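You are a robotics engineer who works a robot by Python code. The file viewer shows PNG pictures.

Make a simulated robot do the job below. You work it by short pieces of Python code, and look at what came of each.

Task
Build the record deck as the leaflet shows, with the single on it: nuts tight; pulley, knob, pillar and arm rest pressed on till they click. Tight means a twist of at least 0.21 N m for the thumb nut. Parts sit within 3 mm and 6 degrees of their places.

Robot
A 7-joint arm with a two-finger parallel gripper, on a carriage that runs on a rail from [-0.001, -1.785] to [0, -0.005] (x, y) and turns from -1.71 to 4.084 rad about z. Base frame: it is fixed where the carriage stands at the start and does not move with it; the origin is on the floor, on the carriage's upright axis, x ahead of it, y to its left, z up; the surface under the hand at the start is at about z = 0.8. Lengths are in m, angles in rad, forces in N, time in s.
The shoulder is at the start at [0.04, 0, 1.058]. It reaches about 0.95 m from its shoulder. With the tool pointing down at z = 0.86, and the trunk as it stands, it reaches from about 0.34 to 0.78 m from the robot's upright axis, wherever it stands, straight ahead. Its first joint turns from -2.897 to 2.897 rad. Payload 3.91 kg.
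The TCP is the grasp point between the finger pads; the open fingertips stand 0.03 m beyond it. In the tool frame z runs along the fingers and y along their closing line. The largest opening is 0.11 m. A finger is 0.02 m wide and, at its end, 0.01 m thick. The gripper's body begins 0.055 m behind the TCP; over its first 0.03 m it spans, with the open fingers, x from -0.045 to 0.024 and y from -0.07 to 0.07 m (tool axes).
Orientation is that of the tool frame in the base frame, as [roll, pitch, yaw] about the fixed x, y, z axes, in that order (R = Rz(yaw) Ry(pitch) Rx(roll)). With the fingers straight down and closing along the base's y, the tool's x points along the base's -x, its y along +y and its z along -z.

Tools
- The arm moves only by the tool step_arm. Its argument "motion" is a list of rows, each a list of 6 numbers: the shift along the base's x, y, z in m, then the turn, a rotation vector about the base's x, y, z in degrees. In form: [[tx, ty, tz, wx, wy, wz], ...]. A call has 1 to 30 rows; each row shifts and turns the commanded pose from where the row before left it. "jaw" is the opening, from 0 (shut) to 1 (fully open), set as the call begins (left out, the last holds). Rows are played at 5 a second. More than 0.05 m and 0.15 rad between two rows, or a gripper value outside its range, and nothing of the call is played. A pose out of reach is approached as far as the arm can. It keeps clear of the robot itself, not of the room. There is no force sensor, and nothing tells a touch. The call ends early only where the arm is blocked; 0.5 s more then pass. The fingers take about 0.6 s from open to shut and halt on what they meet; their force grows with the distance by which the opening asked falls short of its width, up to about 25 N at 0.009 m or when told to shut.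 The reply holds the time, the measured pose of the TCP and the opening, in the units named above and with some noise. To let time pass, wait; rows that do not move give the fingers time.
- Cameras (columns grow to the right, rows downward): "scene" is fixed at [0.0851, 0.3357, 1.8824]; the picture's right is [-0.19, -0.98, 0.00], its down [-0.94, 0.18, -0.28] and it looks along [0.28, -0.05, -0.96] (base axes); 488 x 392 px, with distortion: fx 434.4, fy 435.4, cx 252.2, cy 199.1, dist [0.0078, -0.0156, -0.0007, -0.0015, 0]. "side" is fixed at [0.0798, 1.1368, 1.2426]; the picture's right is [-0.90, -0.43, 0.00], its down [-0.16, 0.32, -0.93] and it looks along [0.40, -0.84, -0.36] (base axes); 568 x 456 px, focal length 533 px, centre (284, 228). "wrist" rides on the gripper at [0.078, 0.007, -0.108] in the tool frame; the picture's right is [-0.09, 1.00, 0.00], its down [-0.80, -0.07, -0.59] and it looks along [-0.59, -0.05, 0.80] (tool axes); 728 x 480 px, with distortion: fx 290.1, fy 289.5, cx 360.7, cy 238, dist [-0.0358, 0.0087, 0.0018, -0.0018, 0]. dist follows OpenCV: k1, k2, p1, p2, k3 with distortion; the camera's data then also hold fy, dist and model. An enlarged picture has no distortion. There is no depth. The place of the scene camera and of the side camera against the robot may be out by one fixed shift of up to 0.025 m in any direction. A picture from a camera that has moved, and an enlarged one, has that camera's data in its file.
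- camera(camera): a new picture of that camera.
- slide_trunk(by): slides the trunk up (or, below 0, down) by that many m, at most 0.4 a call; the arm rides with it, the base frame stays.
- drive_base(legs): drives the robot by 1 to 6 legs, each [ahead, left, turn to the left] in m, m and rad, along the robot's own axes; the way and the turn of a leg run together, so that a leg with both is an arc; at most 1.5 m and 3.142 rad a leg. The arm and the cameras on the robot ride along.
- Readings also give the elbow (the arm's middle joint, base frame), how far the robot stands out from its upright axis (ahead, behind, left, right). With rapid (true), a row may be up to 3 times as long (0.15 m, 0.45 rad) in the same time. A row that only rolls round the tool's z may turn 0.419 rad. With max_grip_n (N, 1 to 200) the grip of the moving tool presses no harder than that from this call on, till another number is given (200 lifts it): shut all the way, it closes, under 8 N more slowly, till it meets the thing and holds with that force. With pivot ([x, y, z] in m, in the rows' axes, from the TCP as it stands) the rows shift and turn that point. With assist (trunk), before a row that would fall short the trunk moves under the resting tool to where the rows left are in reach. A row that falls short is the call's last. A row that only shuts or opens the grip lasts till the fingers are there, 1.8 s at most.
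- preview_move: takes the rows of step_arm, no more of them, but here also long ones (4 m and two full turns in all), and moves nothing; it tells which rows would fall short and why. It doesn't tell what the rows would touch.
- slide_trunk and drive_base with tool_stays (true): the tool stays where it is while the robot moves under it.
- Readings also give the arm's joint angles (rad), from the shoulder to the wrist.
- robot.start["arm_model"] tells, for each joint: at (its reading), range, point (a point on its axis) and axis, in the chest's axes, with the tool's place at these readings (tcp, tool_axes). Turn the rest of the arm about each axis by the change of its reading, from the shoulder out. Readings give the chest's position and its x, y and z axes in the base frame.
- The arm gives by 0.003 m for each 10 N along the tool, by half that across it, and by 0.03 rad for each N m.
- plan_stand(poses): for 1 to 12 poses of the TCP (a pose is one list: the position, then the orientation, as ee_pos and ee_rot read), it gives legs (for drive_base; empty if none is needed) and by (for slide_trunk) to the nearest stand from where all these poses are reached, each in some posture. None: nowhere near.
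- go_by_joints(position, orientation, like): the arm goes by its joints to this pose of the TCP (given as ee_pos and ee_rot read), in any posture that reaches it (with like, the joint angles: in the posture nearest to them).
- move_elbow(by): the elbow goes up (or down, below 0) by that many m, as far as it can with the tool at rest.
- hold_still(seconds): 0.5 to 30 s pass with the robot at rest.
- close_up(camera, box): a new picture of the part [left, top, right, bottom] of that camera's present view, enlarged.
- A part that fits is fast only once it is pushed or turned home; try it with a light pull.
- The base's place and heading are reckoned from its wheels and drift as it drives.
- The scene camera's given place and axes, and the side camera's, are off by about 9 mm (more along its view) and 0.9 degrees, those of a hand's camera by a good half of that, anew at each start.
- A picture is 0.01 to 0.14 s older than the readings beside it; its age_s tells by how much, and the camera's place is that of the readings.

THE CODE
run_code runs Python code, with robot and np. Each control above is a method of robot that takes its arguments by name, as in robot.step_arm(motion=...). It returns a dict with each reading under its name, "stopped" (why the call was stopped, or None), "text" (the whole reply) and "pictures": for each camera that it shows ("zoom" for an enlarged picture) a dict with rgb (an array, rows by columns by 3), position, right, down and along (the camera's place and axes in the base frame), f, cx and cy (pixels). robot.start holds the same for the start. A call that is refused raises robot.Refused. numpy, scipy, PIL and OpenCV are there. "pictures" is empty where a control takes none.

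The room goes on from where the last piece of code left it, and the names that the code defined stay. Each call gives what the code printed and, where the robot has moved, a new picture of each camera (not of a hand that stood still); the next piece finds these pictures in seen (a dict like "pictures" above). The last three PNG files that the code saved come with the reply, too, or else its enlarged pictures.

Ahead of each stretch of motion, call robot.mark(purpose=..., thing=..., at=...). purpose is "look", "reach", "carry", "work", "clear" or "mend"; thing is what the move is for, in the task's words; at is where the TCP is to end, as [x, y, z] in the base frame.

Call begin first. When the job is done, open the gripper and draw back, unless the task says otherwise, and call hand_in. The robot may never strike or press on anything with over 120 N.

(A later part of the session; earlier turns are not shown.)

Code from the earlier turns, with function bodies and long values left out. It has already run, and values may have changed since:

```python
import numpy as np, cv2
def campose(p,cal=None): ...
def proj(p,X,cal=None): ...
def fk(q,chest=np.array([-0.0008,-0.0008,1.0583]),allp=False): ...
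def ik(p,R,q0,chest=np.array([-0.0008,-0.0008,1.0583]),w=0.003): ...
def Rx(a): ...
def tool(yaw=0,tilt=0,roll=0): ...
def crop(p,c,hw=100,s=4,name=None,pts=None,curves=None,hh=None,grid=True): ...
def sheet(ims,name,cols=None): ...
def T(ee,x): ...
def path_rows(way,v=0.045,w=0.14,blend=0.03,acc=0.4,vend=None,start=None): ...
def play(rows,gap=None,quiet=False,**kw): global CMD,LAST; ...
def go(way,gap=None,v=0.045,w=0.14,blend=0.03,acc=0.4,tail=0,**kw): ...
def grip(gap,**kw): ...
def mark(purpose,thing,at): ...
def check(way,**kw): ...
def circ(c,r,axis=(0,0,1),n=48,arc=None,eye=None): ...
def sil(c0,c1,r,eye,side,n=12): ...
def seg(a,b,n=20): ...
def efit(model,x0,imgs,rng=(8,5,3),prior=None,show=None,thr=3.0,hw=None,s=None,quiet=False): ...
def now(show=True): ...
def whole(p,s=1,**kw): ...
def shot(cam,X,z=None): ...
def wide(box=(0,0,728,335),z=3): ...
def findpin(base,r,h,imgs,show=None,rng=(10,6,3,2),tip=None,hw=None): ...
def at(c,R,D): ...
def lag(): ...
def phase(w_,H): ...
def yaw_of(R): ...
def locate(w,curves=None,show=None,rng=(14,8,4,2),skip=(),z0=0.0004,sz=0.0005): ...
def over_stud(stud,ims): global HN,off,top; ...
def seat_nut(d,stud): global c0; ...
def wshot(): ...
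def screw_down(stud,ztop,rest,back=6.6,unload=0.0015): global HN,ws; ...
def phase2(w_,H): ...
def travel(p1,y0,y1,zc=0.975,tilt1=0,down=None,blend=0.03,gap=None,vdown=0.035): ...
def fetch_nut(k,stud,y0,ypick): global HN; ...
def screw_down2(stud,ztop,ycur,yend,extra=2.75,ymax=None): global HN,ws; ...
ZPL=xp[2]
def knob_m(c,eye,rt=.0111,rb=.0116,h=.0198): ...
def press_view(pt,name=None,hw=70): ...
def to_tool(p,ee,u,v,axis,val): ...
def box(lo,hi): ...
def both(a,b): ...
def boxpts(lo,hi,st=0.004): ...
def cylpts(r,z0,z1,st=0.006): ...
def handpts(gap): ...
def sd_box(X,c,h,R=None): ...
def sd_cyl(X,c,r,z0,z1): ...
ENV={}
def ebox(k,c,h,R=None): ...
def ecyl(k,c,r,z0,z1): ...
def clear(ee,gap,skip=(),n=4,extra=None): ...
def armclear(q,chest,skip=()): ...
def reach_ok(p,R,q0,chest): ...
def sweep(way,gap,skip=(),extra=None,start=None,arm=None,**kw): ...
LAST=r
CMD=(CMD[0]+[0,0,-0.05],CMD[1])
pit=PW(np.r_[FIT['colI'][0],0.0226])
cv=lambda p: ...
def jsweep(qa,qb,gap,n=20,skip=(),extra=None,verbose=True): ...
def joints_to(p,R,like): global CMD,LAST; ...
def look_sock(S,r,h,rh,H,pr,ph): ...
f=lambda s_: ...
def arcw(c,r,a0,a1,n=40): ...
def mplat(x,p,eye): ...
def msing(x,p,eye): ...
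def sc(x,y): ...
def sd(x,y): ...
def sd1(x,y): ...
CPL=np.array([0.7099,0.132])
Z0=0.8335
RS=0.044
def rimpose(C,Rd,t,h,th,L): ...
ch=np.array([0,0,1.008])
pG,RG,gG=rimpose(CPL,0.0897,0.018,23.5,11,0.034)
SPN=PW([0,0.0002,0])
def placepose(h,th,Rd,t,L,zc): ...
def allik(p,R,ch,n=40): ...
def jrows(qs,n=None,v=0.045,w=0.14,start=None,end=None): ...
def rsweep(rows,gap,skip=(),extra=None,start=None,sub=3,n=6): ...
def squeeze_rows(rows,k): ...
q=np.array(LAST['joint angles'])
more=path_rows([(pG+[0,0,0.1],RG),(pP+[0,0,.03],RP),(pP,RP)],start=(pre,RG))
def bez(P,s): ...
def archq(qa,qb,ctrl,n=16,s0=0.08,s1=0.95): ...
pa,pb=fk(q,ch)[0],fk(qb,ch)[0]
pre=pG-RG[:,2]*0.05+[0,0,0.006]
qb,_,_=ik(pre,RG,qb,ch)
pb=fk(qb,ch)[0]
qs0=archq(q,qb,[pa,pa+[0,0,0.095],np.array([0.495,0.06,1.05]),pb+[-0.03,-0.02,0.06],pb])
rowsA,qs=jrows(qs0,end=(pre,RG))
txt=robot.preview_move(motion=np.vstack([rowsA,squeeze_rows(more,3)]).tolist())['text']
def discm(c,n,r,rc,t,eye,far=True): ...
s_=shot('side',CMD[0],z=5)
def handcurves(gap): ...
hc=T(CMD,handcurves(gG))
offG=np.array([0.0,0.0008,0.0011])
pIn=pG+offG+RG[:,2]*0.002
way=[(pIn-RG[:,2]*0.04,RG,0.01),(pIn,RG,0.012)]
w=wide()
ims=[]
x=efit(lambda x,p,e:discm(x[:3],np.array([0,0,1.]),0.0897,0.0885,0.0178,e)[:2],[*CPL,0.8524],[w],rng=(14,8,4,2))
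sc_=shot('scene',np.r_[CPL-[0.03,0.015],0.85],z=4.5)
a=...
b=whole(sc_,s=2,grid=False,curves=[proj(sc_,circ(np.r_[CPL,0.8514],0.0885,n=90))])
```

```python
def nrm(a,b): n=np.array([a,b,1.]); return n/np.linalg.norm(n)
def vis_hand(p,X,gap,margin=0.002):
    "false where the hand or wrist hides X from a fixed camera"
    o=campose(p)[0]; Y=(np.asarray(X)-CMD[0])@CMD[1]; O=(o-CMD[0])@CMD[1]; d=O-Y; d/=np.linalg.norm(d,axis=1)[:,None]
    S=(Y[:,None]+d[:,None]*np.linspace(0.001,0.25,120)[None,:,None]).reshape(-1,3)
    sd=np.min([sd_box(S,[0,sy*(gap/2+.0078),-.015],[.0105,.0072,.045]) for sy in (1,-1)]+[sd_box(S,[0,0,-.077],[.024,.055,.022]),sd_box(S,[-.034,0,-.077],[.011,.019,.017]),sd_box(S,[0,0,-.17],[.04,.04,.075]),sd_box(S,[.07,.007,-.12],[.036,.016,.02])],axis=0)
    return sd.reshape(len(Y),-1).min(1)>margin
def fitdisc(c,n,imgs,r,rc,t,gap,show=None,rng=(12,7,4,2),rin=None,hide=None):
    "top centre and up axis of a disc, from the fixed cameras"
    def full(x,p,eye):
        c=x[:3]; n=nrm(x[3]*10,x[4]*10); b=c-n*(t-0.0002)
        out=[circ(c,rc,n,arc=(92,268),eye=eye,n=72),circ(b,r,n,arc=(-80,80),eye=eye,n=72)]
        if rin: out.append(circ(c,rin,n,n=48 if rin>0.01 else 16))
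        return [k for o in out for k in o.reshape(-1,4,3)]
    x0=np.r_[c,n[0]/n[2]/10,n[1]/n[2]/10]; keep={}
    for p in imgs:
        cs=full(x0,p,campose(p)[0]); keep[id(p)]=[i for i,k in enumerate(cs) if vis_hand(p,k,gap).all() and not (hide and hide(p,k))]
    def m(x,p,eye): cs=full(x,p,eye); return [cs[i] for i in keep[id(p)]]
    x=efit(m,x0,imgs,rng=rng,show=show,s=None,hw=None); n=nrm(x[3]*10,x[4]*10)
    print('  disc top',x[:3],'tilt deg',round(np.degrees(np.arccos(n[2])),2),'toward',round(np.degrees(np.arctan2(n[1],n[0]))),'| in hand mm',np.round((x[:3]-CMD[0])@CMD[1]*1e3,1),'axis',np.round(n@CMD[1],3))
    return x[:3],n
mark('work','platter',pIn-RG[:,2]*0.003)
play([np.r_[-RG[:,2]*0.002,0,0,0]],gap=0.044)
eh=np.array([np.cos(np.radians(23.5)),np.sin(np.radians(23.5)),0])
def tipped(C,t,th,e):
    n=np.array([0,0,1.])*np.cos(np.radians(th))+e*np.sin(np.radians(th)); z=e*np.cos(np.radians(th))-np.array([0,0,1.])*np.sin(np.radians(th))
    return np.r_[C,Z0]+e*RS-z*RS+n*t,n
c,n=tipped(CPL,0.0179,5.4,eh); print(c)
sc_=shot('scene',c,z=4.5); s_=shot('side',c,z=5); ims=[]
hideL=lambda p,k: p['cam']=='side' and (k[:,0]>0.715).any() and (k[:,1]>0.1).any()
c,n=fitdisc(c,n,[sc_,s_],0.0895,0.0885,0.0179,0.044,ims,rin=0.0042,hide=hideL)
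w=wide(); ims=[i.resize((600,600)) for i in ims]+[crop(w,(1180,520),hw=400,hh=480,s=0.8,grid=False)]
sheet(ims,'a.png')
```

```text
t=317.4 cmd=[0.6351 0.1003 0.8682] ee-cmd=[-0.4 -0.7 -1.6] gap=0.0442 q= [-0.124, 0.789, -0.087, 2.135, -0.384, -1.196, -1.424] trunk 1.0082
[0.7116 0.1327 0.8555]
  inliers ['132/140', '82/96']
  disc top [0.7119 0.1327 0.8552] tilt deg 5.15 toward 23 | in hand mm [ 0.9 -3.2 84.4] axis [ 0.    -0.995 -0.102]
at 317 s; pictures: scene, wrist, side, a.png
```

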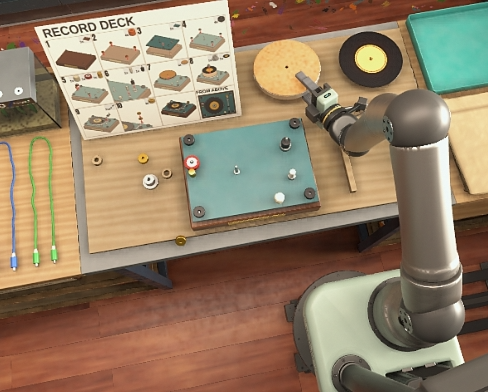

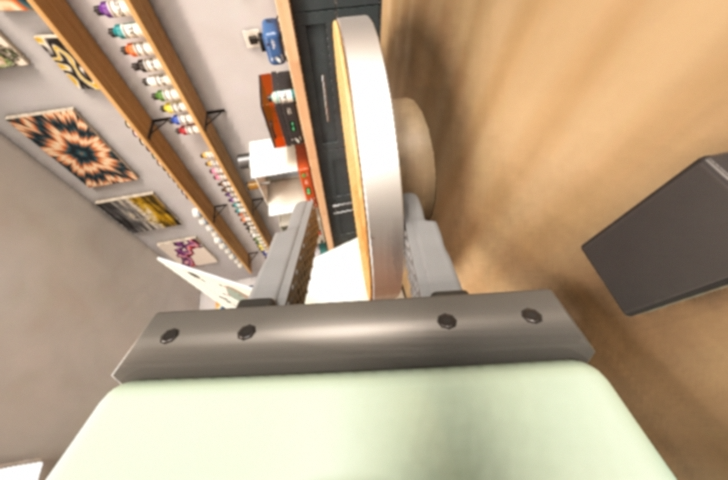

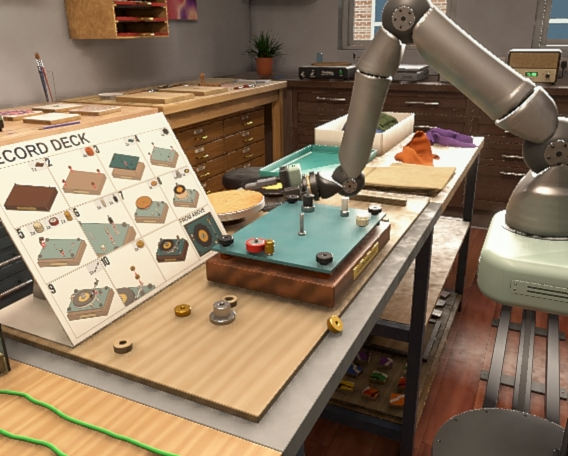

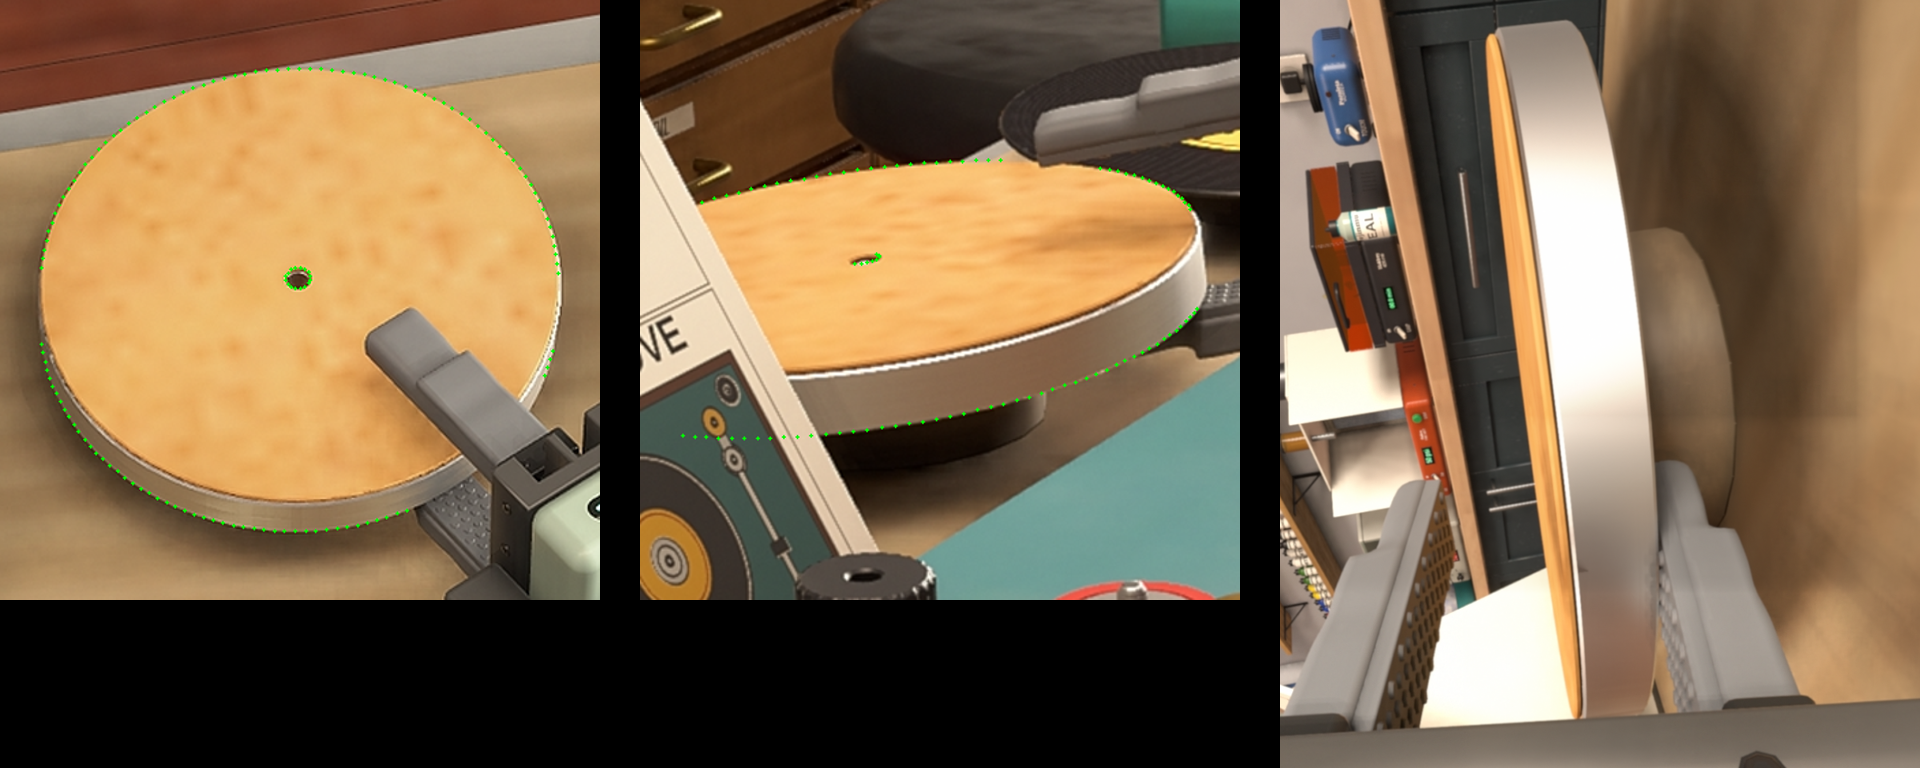

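```python
play([np.r_[-RG[:,2]*0.001,0,0,0],np.zeros(6)],gap=0); now()
c,n=tipped(CPL,0.0179,11,eh); print(c)
sc_=shot('scene',c,z=4.5); s_=shot('side',c,z=5); ims=[]
hideL=lambda p,k: p['cam']=='side' and (k[:,0]>0.70).any() and (k[:,1]>0.1).any()
c,n=fitdisc(c,n,[sc_,s_],0.0895,0.0885,0.0179,0.018,ims,rin=0.0042,hide=hideL)
w=wide(); ims=[i.resize((600,600)) for i in ims]+[crop(w,(1180,520),hw=400,hh=480,s=0.8,grid=False)]
sheet(ims,'a.png')
```

```text
t=317.9 cmd=[0.6342 0.0999 0.8684] ee-cmd=[-0.3 -1.1 -1.2] gap=0.0175 q= [-0.122, 0.787, -0.087, 2.138, -0.386, -1.199, -1.424] trunk 1.0083
  tcp [0.6335 0.0988 0.8675] off mm [-0.65 -1.1  -0.82] rot deg [ 0.23 -0.02  0.06]
[0.7138 0.1337 0.8595]
  inliers ['141/144', '58/68']
  disc top [0.7143 0.1335 0.8594] tilt deg 11.17 toward 23 | in hand mm [ 1.1 -7.7 87.1] axis [ 0.002 -1.     0.003]
at 318 s; pictures: scene, wrist, side, a.png
```

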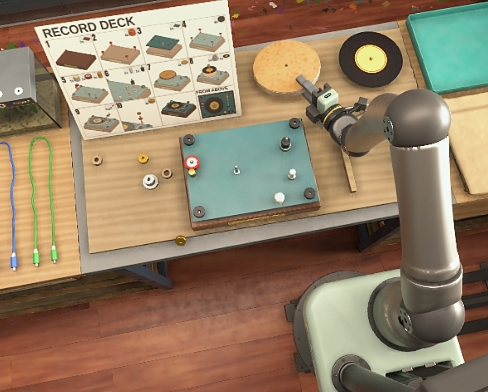

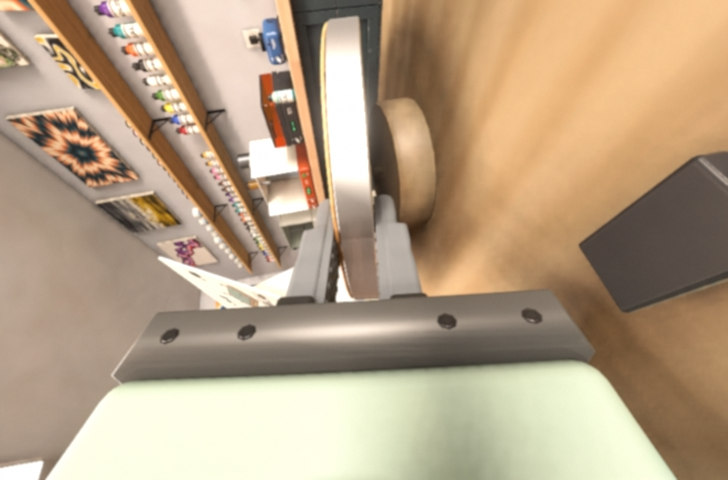

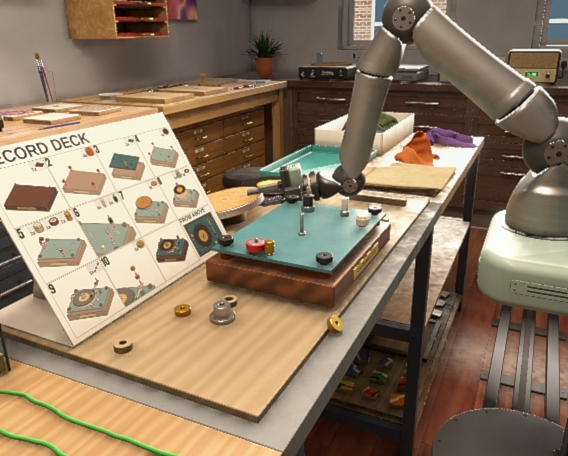

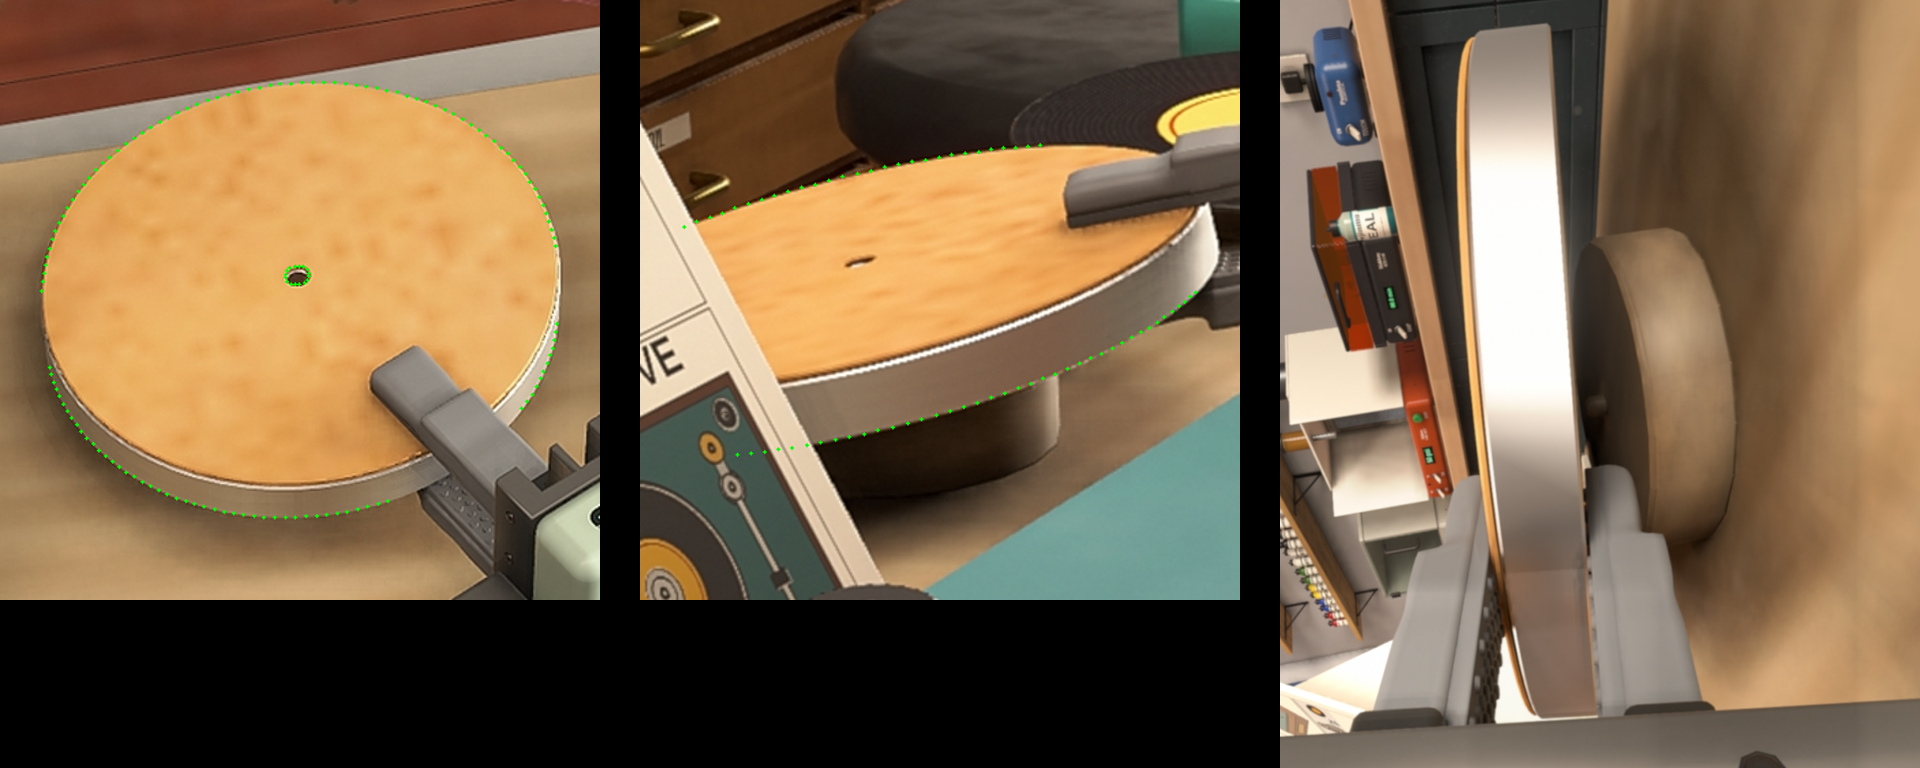

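```python
HC=np.array([0.0008,0,0.0868])      # platter's middle in the tool frame
def discpts(r,t): 
    a=np.linspace(0,2*np.pi,120,endpoint=False); return np.vstack([np.c_[k*np.cos(a),np.full(120,y),k*np.sin(a)] for y in (-t/2,t/2) for k in np.arange(r,0.005,-0.006)])
held={'disc':HC+discpts(0.0897,0.018)}
del ENV['platter']
c0=T(CMD,HC); R1=tool(23.5,90,-90)
way=[at(c0+[0,0,0.018],RG,HC)+(0.006,),at(c0+[-0.004,0,0.075],R1,HC)+(0.02,)]
sweep(way,0.018,extra=held,skip=(('disc','standP'),),blend=0.008); check(way,blend=0.008)
mark('carry','platter',placepose(-1,0,0.0897,0.018,0.033,0.906)[0])
go(way,blend=0.008); now()
c=T(CMD,HC)+[0,0,0.008]
sc_=shot('scene',c,z=4); s_=shot('side',c,z=5); ims=[]
c,n=fitdisc(c,np.array([0,0,1.]),[sc_,s_],0.0895,0.0885,0.0179,0.018,ims,rin=0.0042,hide=lambda p,k: p['cam']=='side' and (k[:,0]>0.76).any(),rng=(16,10,6,3,2))
w=wide(); ims=[i.resize((600,600)) for i in ims]+[crop(w,(1180,520),hw=400,hh=480,s=0.8,grid=False)]
sheet(ims,'a.png')
```

```text
6 rows; least room [(9.7, 'motor', 'plinth'), (12.8, 'green', 'ta_head'), (13.3, 'rail', 'ta_head'), (17.0, 'rail', 'board'), (17.5, 'disc', 'board')]
6 rows: every row is in reach
t=319.6 cmd=[0.6287 0.0992 0.9268] ee-cmd=[ 0.1 -0.6 -3.8] gap=0.0179 q= [-0.094, 0.726, -0.059, 2.183, -0.368, -1.363, -1.45] trunk 1.0083
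  tcp [0.6275 0.0997 0.9239] off mm [-1.21  0.46 -2.89] rot deg [-0.17  0.2  -0.01]
  inliers ['137/144', '77/92']
  disc top [0.7078 0.1328 0.9316] tilt deg 0.69 toward 25 | in hand mm [ 0.8 -4.8 85.9] axis [-0.    -1.     0.012]
at 320 s; pictures: scene, wrist, side, a.png
```

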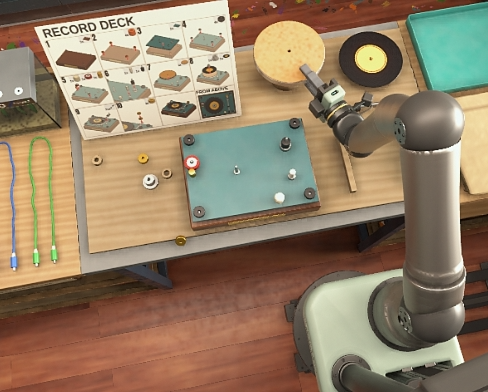

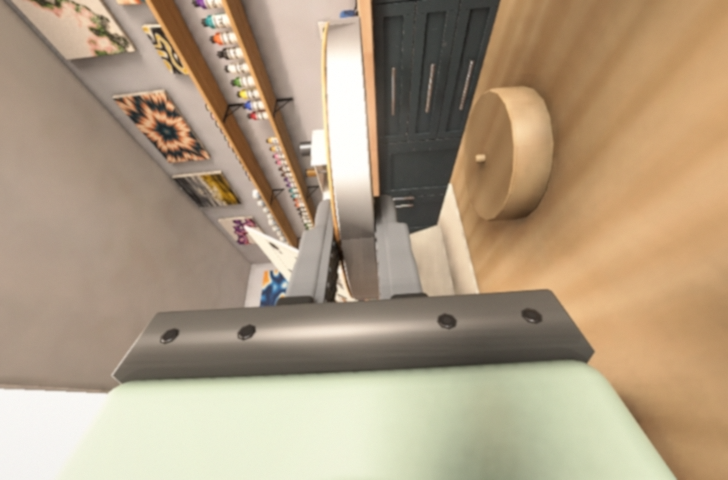

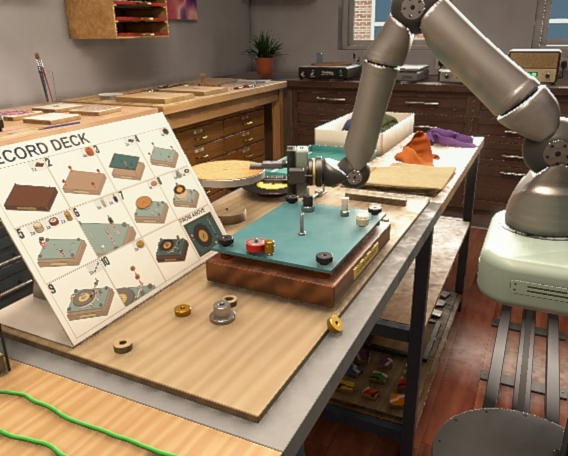

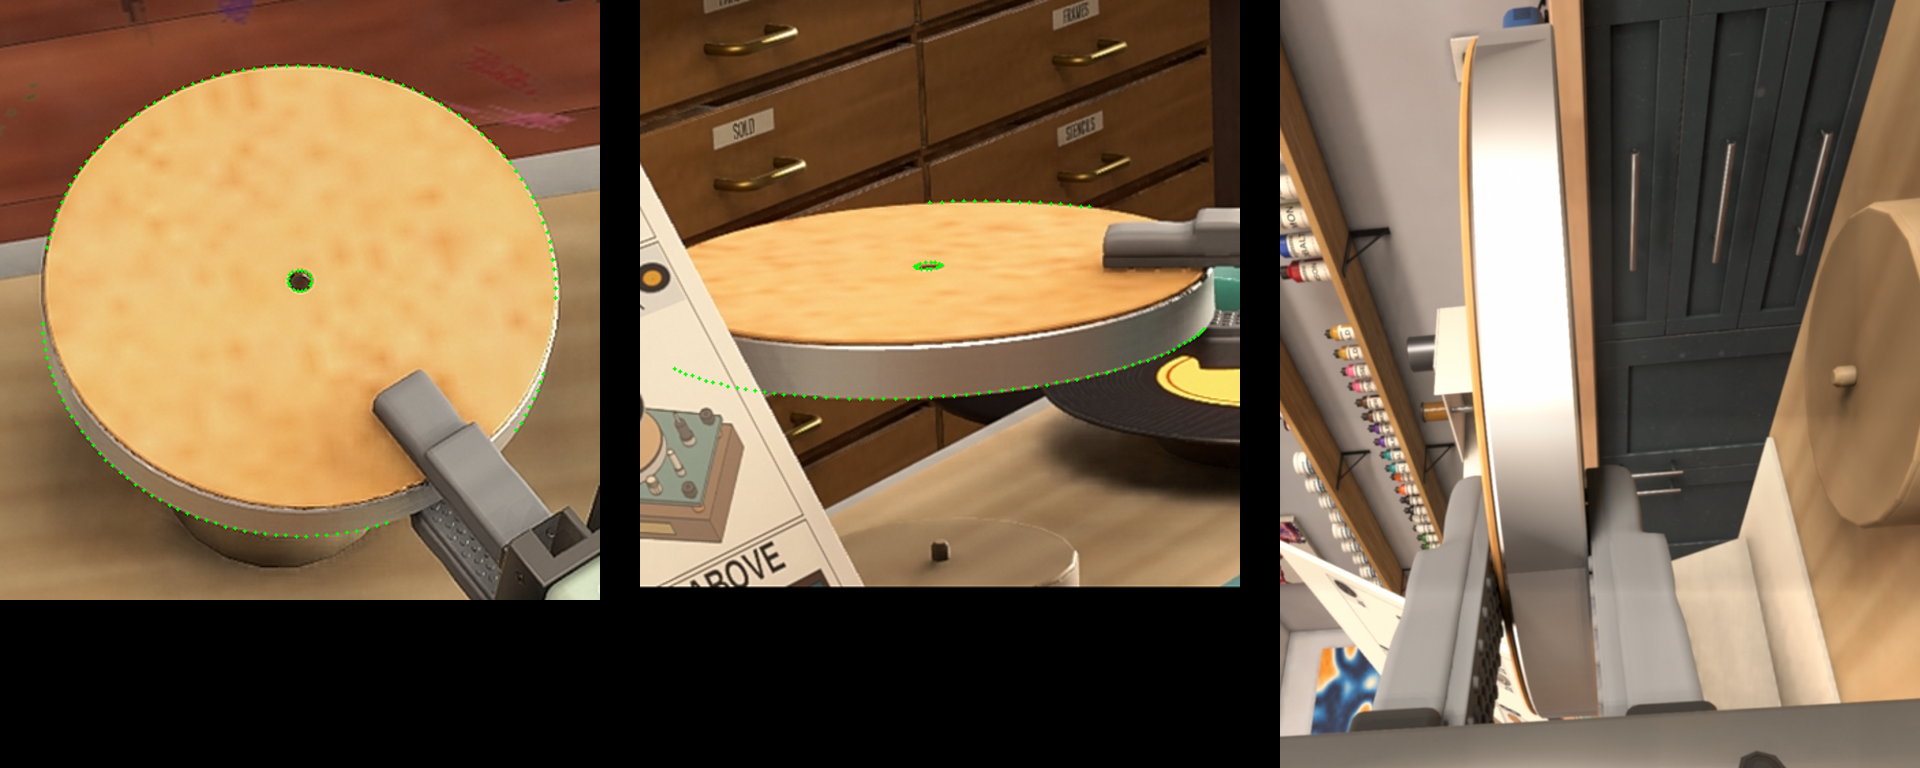

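```python
ims=[]
sc_=shot('scene',pit); s_=shot('side',pit)
def mid(x,p,eye):
    c=np.r_[x[:2],0.8962]; 
    if p['cam']=='scene': return [circ(c-[0,0,.0005],x[2],arc=(95,265),eye=eye,n=30),circ(c,0.0123,n=40)]
    return [sil(c-[0,0,.001],c-[0,0,.011],x[2],eye,1),sil(c-[0,0,.001],c-[0,0,.011],x[2],eye,-1)][:2]+[circ(c,0.0123,n=40)]
xi=efit(mid,[*pit[:2],0.0178],[sc_,s_],rng=(5,3,2),show=ims); print(xi)
sc_=shot('scene',SPN+[0,0,.02]); s_=shot('side',SPN+[0,0,.02])
sp=findpin(SPN+[0,0,0.0041],0.0035,0.032,[sc_,s_],ims,rng=(5,3,2),tip=(0.0355,0.0023))
print('idler gap to a centred platter mm',(np.linalg.norm(xi[:2]-sp[:2])-xi[2]-0.0897)*1e3, 'direction',np.degrees(np.arctan2(*(xi[:2]-sp[:2])[::-1])))
sheet(ims,'a.png')
HC=np.array([0.0008,0.0,0.0859]); R2=tool(-1,90.7,-90); c0=T(CMD,HC)
cH=np.r_[sp[:2],0.9185+0.006+0.009+0.003]
way=[at(c0+[-0.02,0.0,0.08],tool(22,90.5,-90),HC),at(np.r_[cH[:2]+[0.01,-0.005],1.01],tool(0,90.7,-90),HC),at(cH,R2,HC)+(0.018,)]
kw=dict(v=0.032,blend=[0.04,0.04],acc=0.3)
rows=path_rows(way,**kw); rsweep(rows,0.018,extra=held,n=8); print(robot.preview_move(motion=rows.tolist())['text'])
```

```text
inliers ['64/70', '36/64']
[0.4763 0.4176 0.0178]
  inliers ['63/72', '63/72']
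  pin [0.4378 0.3159 0.883 ] shift mm [0.11 0.4  0.  ]
idler gap to a centred platter mm 1.287241022983776 direction 69.27373358481901
18 rows; least room [(8.6, 'disc', 'spindle', 17), (24.7, 'rail', 'pillarpin', 6), (25.2, 'disc', 'pulley', 17), (30.2, 'disc', 'pinI', 17), (31.3, 'disc', 'idler', 17), (31.6, 'disc', 'knob', 17), (32.1, 'motor', 'nutBR', 0), (32.2, 'disc', 'leaflet', 5)]
every row is in reach
at 320 s; pictures: scene, wrist, side, a.png
```

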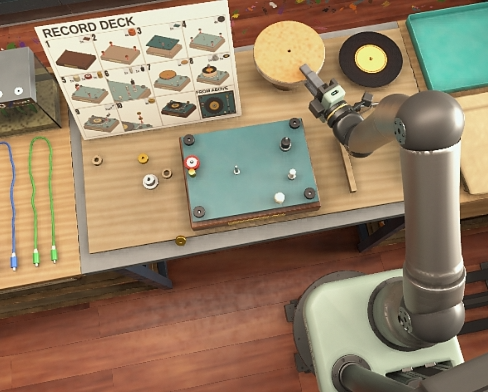

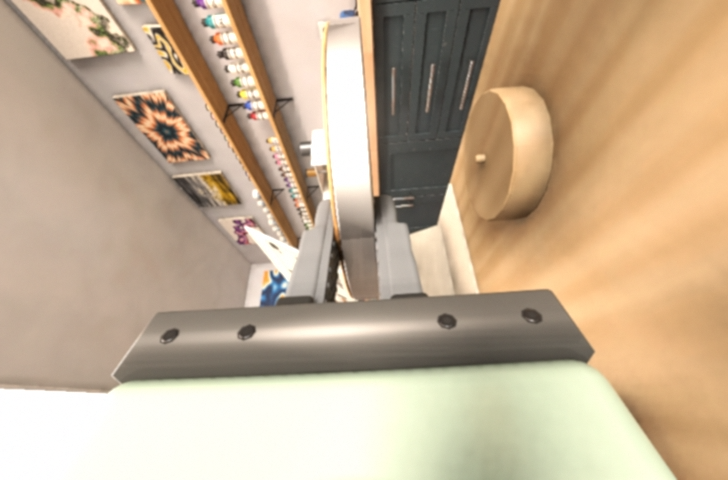

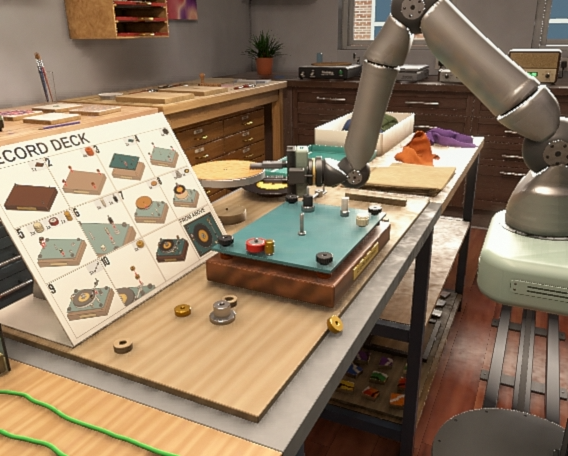

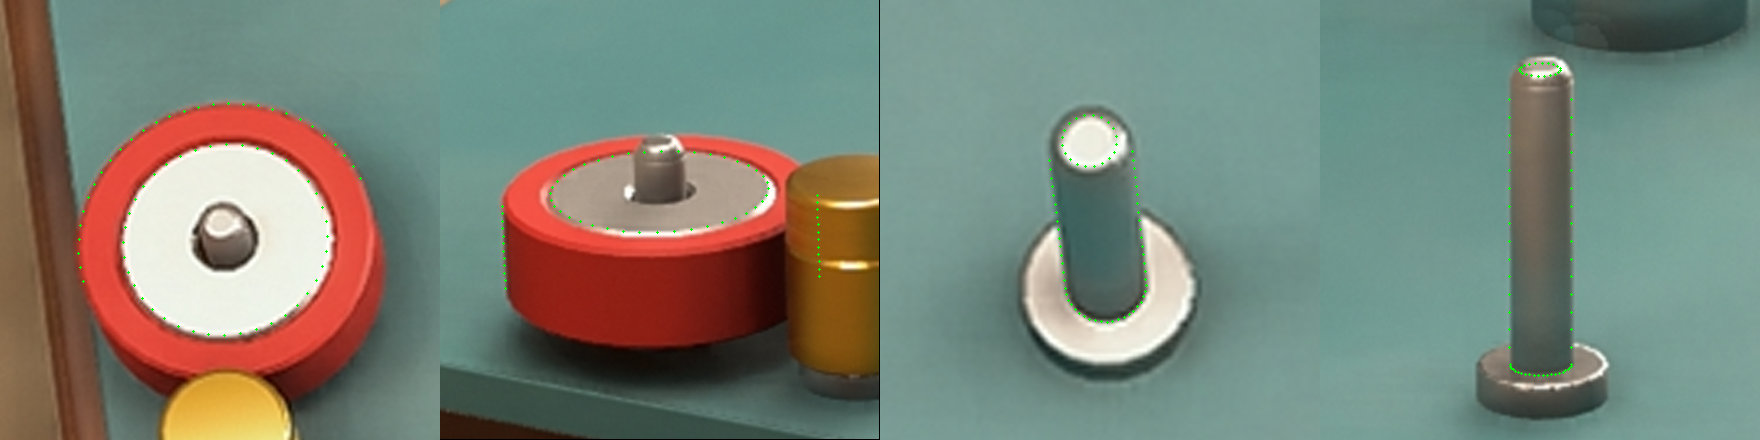

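```python
play(rows); now(); print(LAST['elbow'])
def look_disc(c,n,r,rc,t,gap,rin,rng=(14,8,4,2),hide=None):
    sc_=shot('scene',c,z=3.6); s_=shot('side',c,z=4); ims=[]
    c,n=fitdisc(c,n,[sc_,s_],r,rc,t,gap,ims,rin=rin,rng=rng,hide=hide)
    b=c-n*t; print('  hole bottom less spindle mm',np.round((b-np.r_[sp[:2],0.9185])*1e3,2),' bottom above plate mm',round((b[2]-ZPL)*1e3,1))
    w=wide(); ims=[i.resize((600,600)) for i in ims]+[crop(w,(1180,520),hw=400,hh=480,s=0.8,grid=False,curves=[proj(w,seg(sp,sp+[0,0,.0355],12))])]
    sheet(ims,'a.png'); return c,n
c,n=look_disc(T(CMD,HC)+[0,0,0.006],np.array([0,0,1.]),0.0895,0.0885,0.0179,0.018,0.0042)
```

```text
t=323.8 cmd=[0.3519 0.3182 0.9355] ee-cmd=[ 0.5 -0.7 -1.5] gap=0.0179 q= [-0.888, 0.702, 0.389, 2.381, 1.169, -1.773, -1.744] trunk 1.0084
  tcp [0.3508 0.3186 0.9329] off mm [-1.14  0.47 -2.54] rot deg [0.41 0.19 0.36]
[0.2002, 0.2215, 1.2755]
  inliers ['127/148', '128/136']
  disc top [0.4394 0.3164 0.9415] tilt deg 0.66 toward -102 | in hand mm [ 0.2 -5.  87.5] axis [ 0.011 -1.     0.01 ]
  hole bottom less spindle mm [1.62 0.77 5.08]  bottom above plate mm 44.7
at 324 s; pictures: scene, wrist, side, a.png
```

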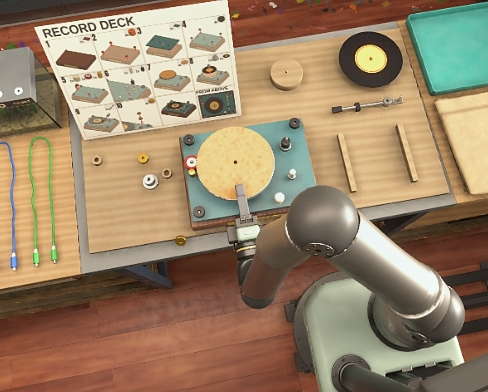

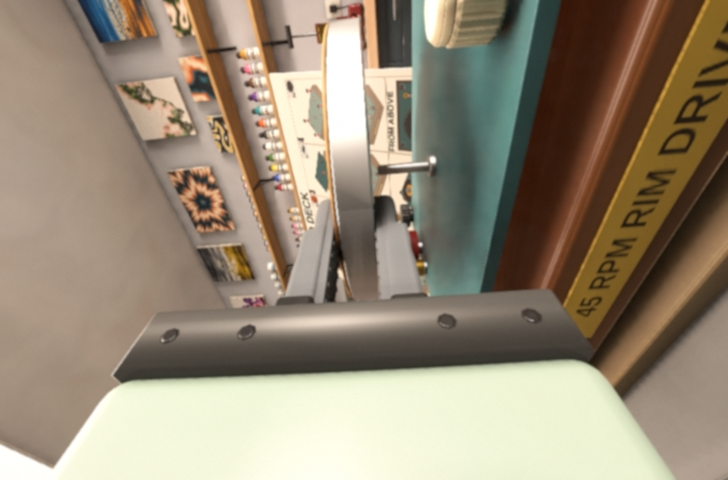

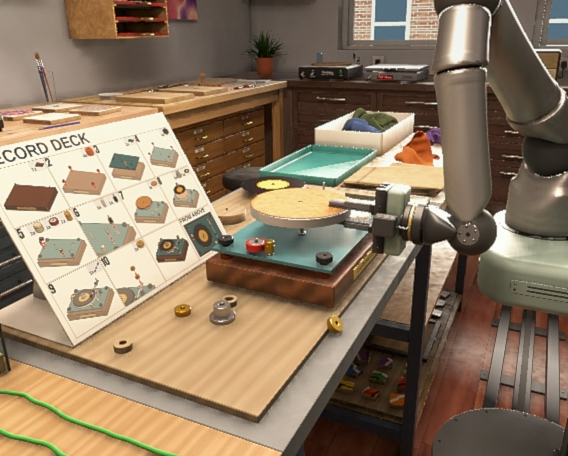

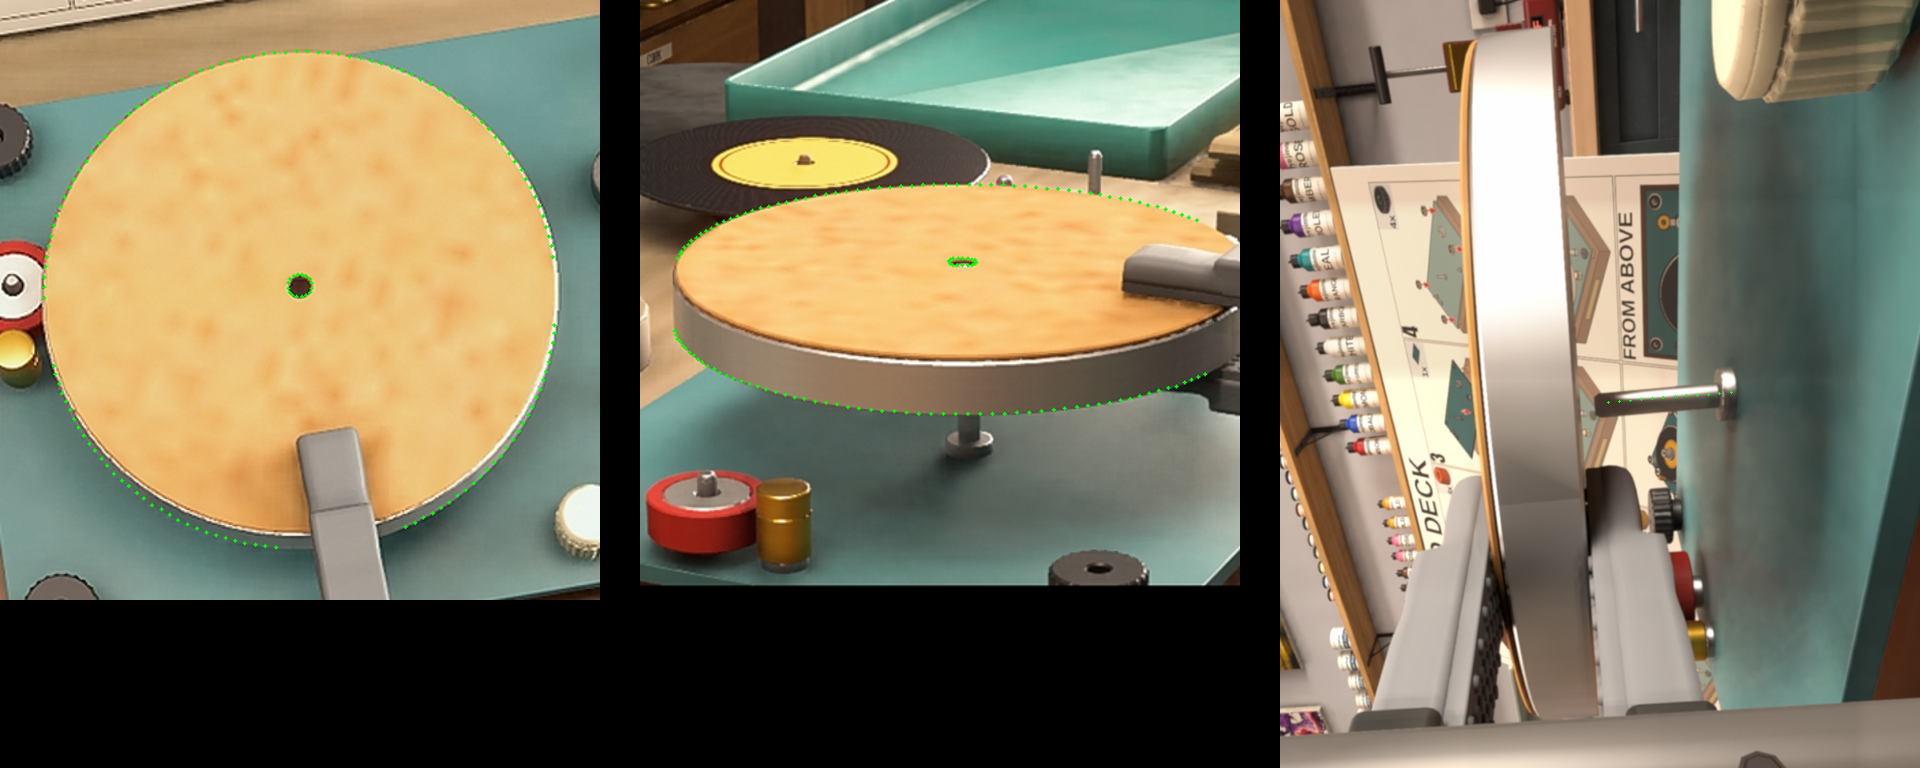

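```python
Hb=(c-n*0.0179-CMD[0])@CMD[1]      # hole's lower mouth in the commanded tool frame
R3=Rx(-0.6)@R2
tgt=np.r_[sp[:2]+[-0.0001,-0.0002],0.9185]
go([at(tgt+[0,0,0.003],R3,Hb)+(0.003,),at(tgt-[0,0,0.007],R3,Hb)+(0.004,)],blend=0.001); now()
c,n=look_disc(T(CMD,Hb)+[0,0,0.0179],np.array([0,0,1.]),0.0895,0.0885,0.0179,0.018,0.0042)
```

```text
t=325.3 cmd=[0.3502 0.3173 0.9234] ee-cmd=[-1.4 -0.7 -2.8] gap=0.0179 q= [-0.949, 0.719, 0.325, 2.377, 1.189, -1.756, -1.723] trunk 1.0048
  tcp [0.3487 0.3183 0.9212] off mm [-1.5   0.97 -2.18] rot deg [ 0.03 -0.06  0.32]
  inliers ['118/148', '124/136']
  disc top [0.4375 0.3154 0.9304] tilt deg 0.55 toward 132 | in hand mm [ 0.5 -5.9 87.4] axis [ 0.003 -1.     0.006]
  hole bottom less spindle mm [-0.19 -0.62 -6.01]  bottom above plate mm 33.6
at 325 s; pictures: scene, wrist, side, a.png
```

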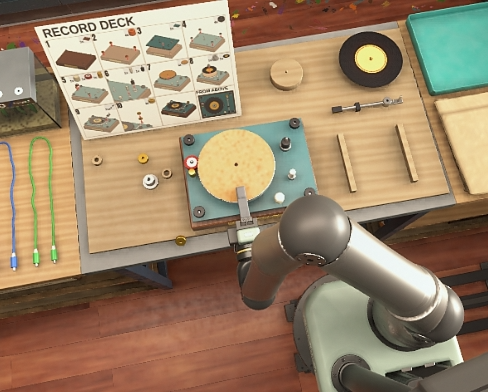

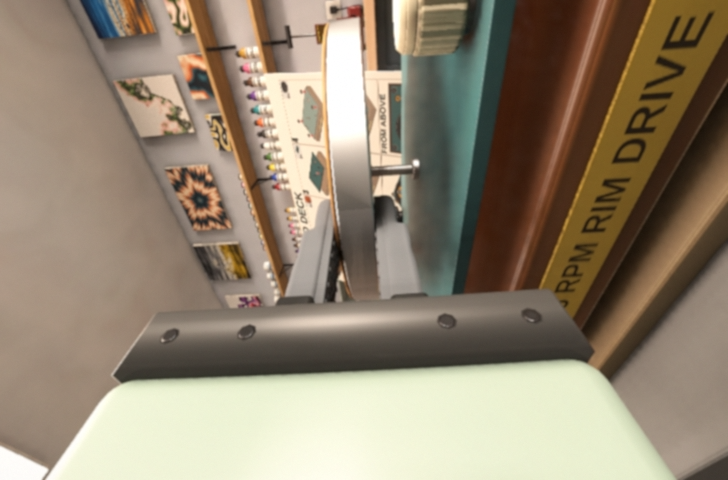

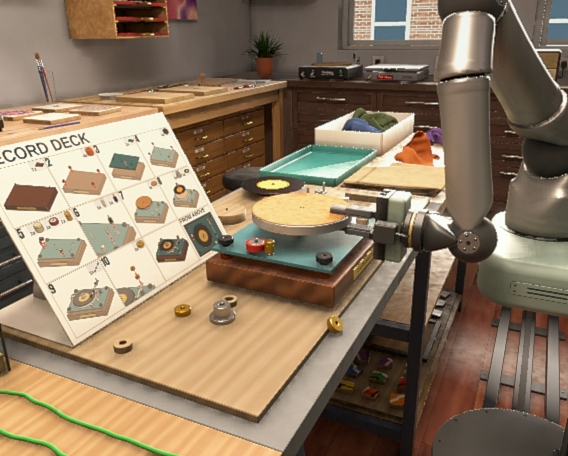

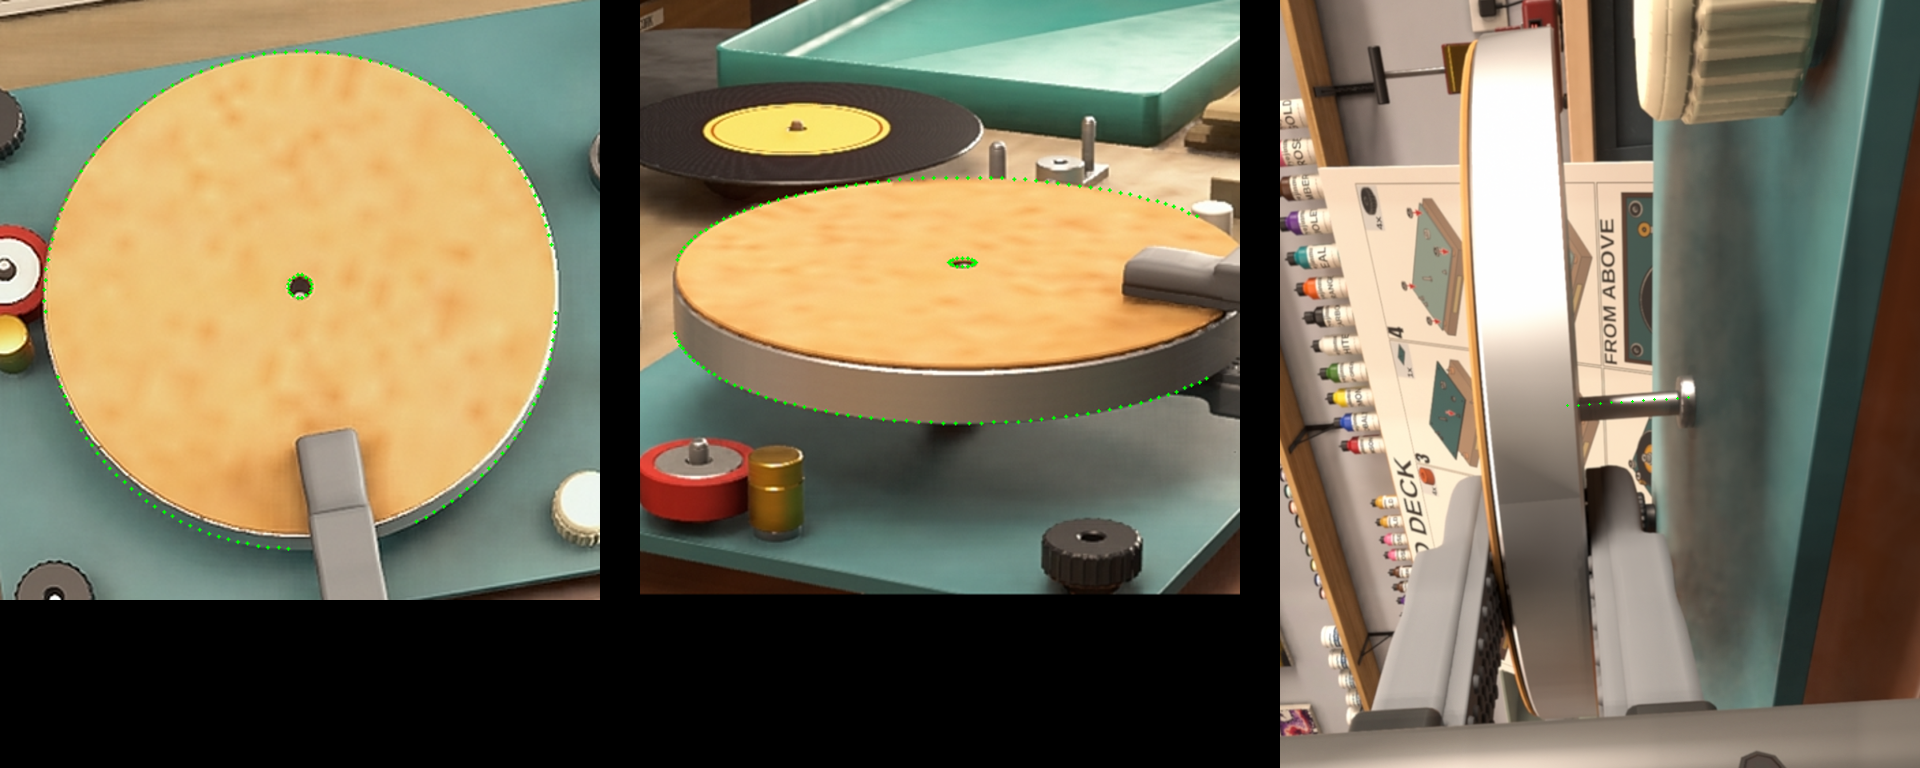

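```python
pL=CMD[0]+[0.0001,0.0001,-0.0152]
print(clear((pL-[0,0,0.002],R3),0.0225,n=6))
go([(pL,R3,0.005)]); now()
c,n=look_disc(c-[0,0,0.0152],np.array([0,0,1.]),0.0895,0.0885,0.0179,0.018,0.0042,rng=(8,4,2))
s_=shot('side',CMD[0]-[0.0,0,0.015]); w=shot('wrist',T(CMD,[0,0.02,0.0]),z=3)
fb=T(CMD,np.array([[sx*0.0105,0.009+0.0145,z] for sx in (1,-1) for z in np.linspace(-0.02,0.011,8)])); fp=fb.copy(); fp[:,2]=ZPL
sheet([crop(s_,proj(s_,CMD[0]-[0,0,.018]),hw=160,hh=120,s=3,grid=False,curves=[proj(s_,fb),(proj(s_,fp),(255,0,0))]),crop(w,proj(w,T(CMD,[0,0.02,0.0])),hw=240,hh=180,s=2,grid=False,curves=[proj(w,fb),(proj(w,fp),(255,0,0))])],'b.png')
```

```text
[(1.2, 'f+', 'plate'), (22.0, 'f+', 'plinth'), (28.7, 'rail', 'plinth'), (37.6, 'rail', 'plate'), (38.2, 'f-', 'plate'), (43.3, 'motor', 'plate')]
t=327.0 cmd=[0.3503 0.3174 0.9082] ee-cmd=[-0.7 -1.5 -1.7] gap=0.0179 q= [-0.979, 0.759, 0.291, 2.363, 1.194, -1.756, -1.689] trunk 1.0049
  tcp [0.3482 0.318  0.9075] off mm [-2.16  0.62 -0.63] rot deg [-0.1   0.09  0.23]
  inliers ['125/148', '136/140']
  disc top [0.4372 0.3156 0.916 ] tilt deg 0.51 toward 121 | in hand mm [ 0.4 -6.8 87. ] axis [ 0.003 -1.     0.008]
  hole bottom less spindle mm [ -0.56  -0.41 -20.39]  bottom above plate mm 19.2
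at 327 s; pictures: scene, wrist, side, a.png, b.png
```

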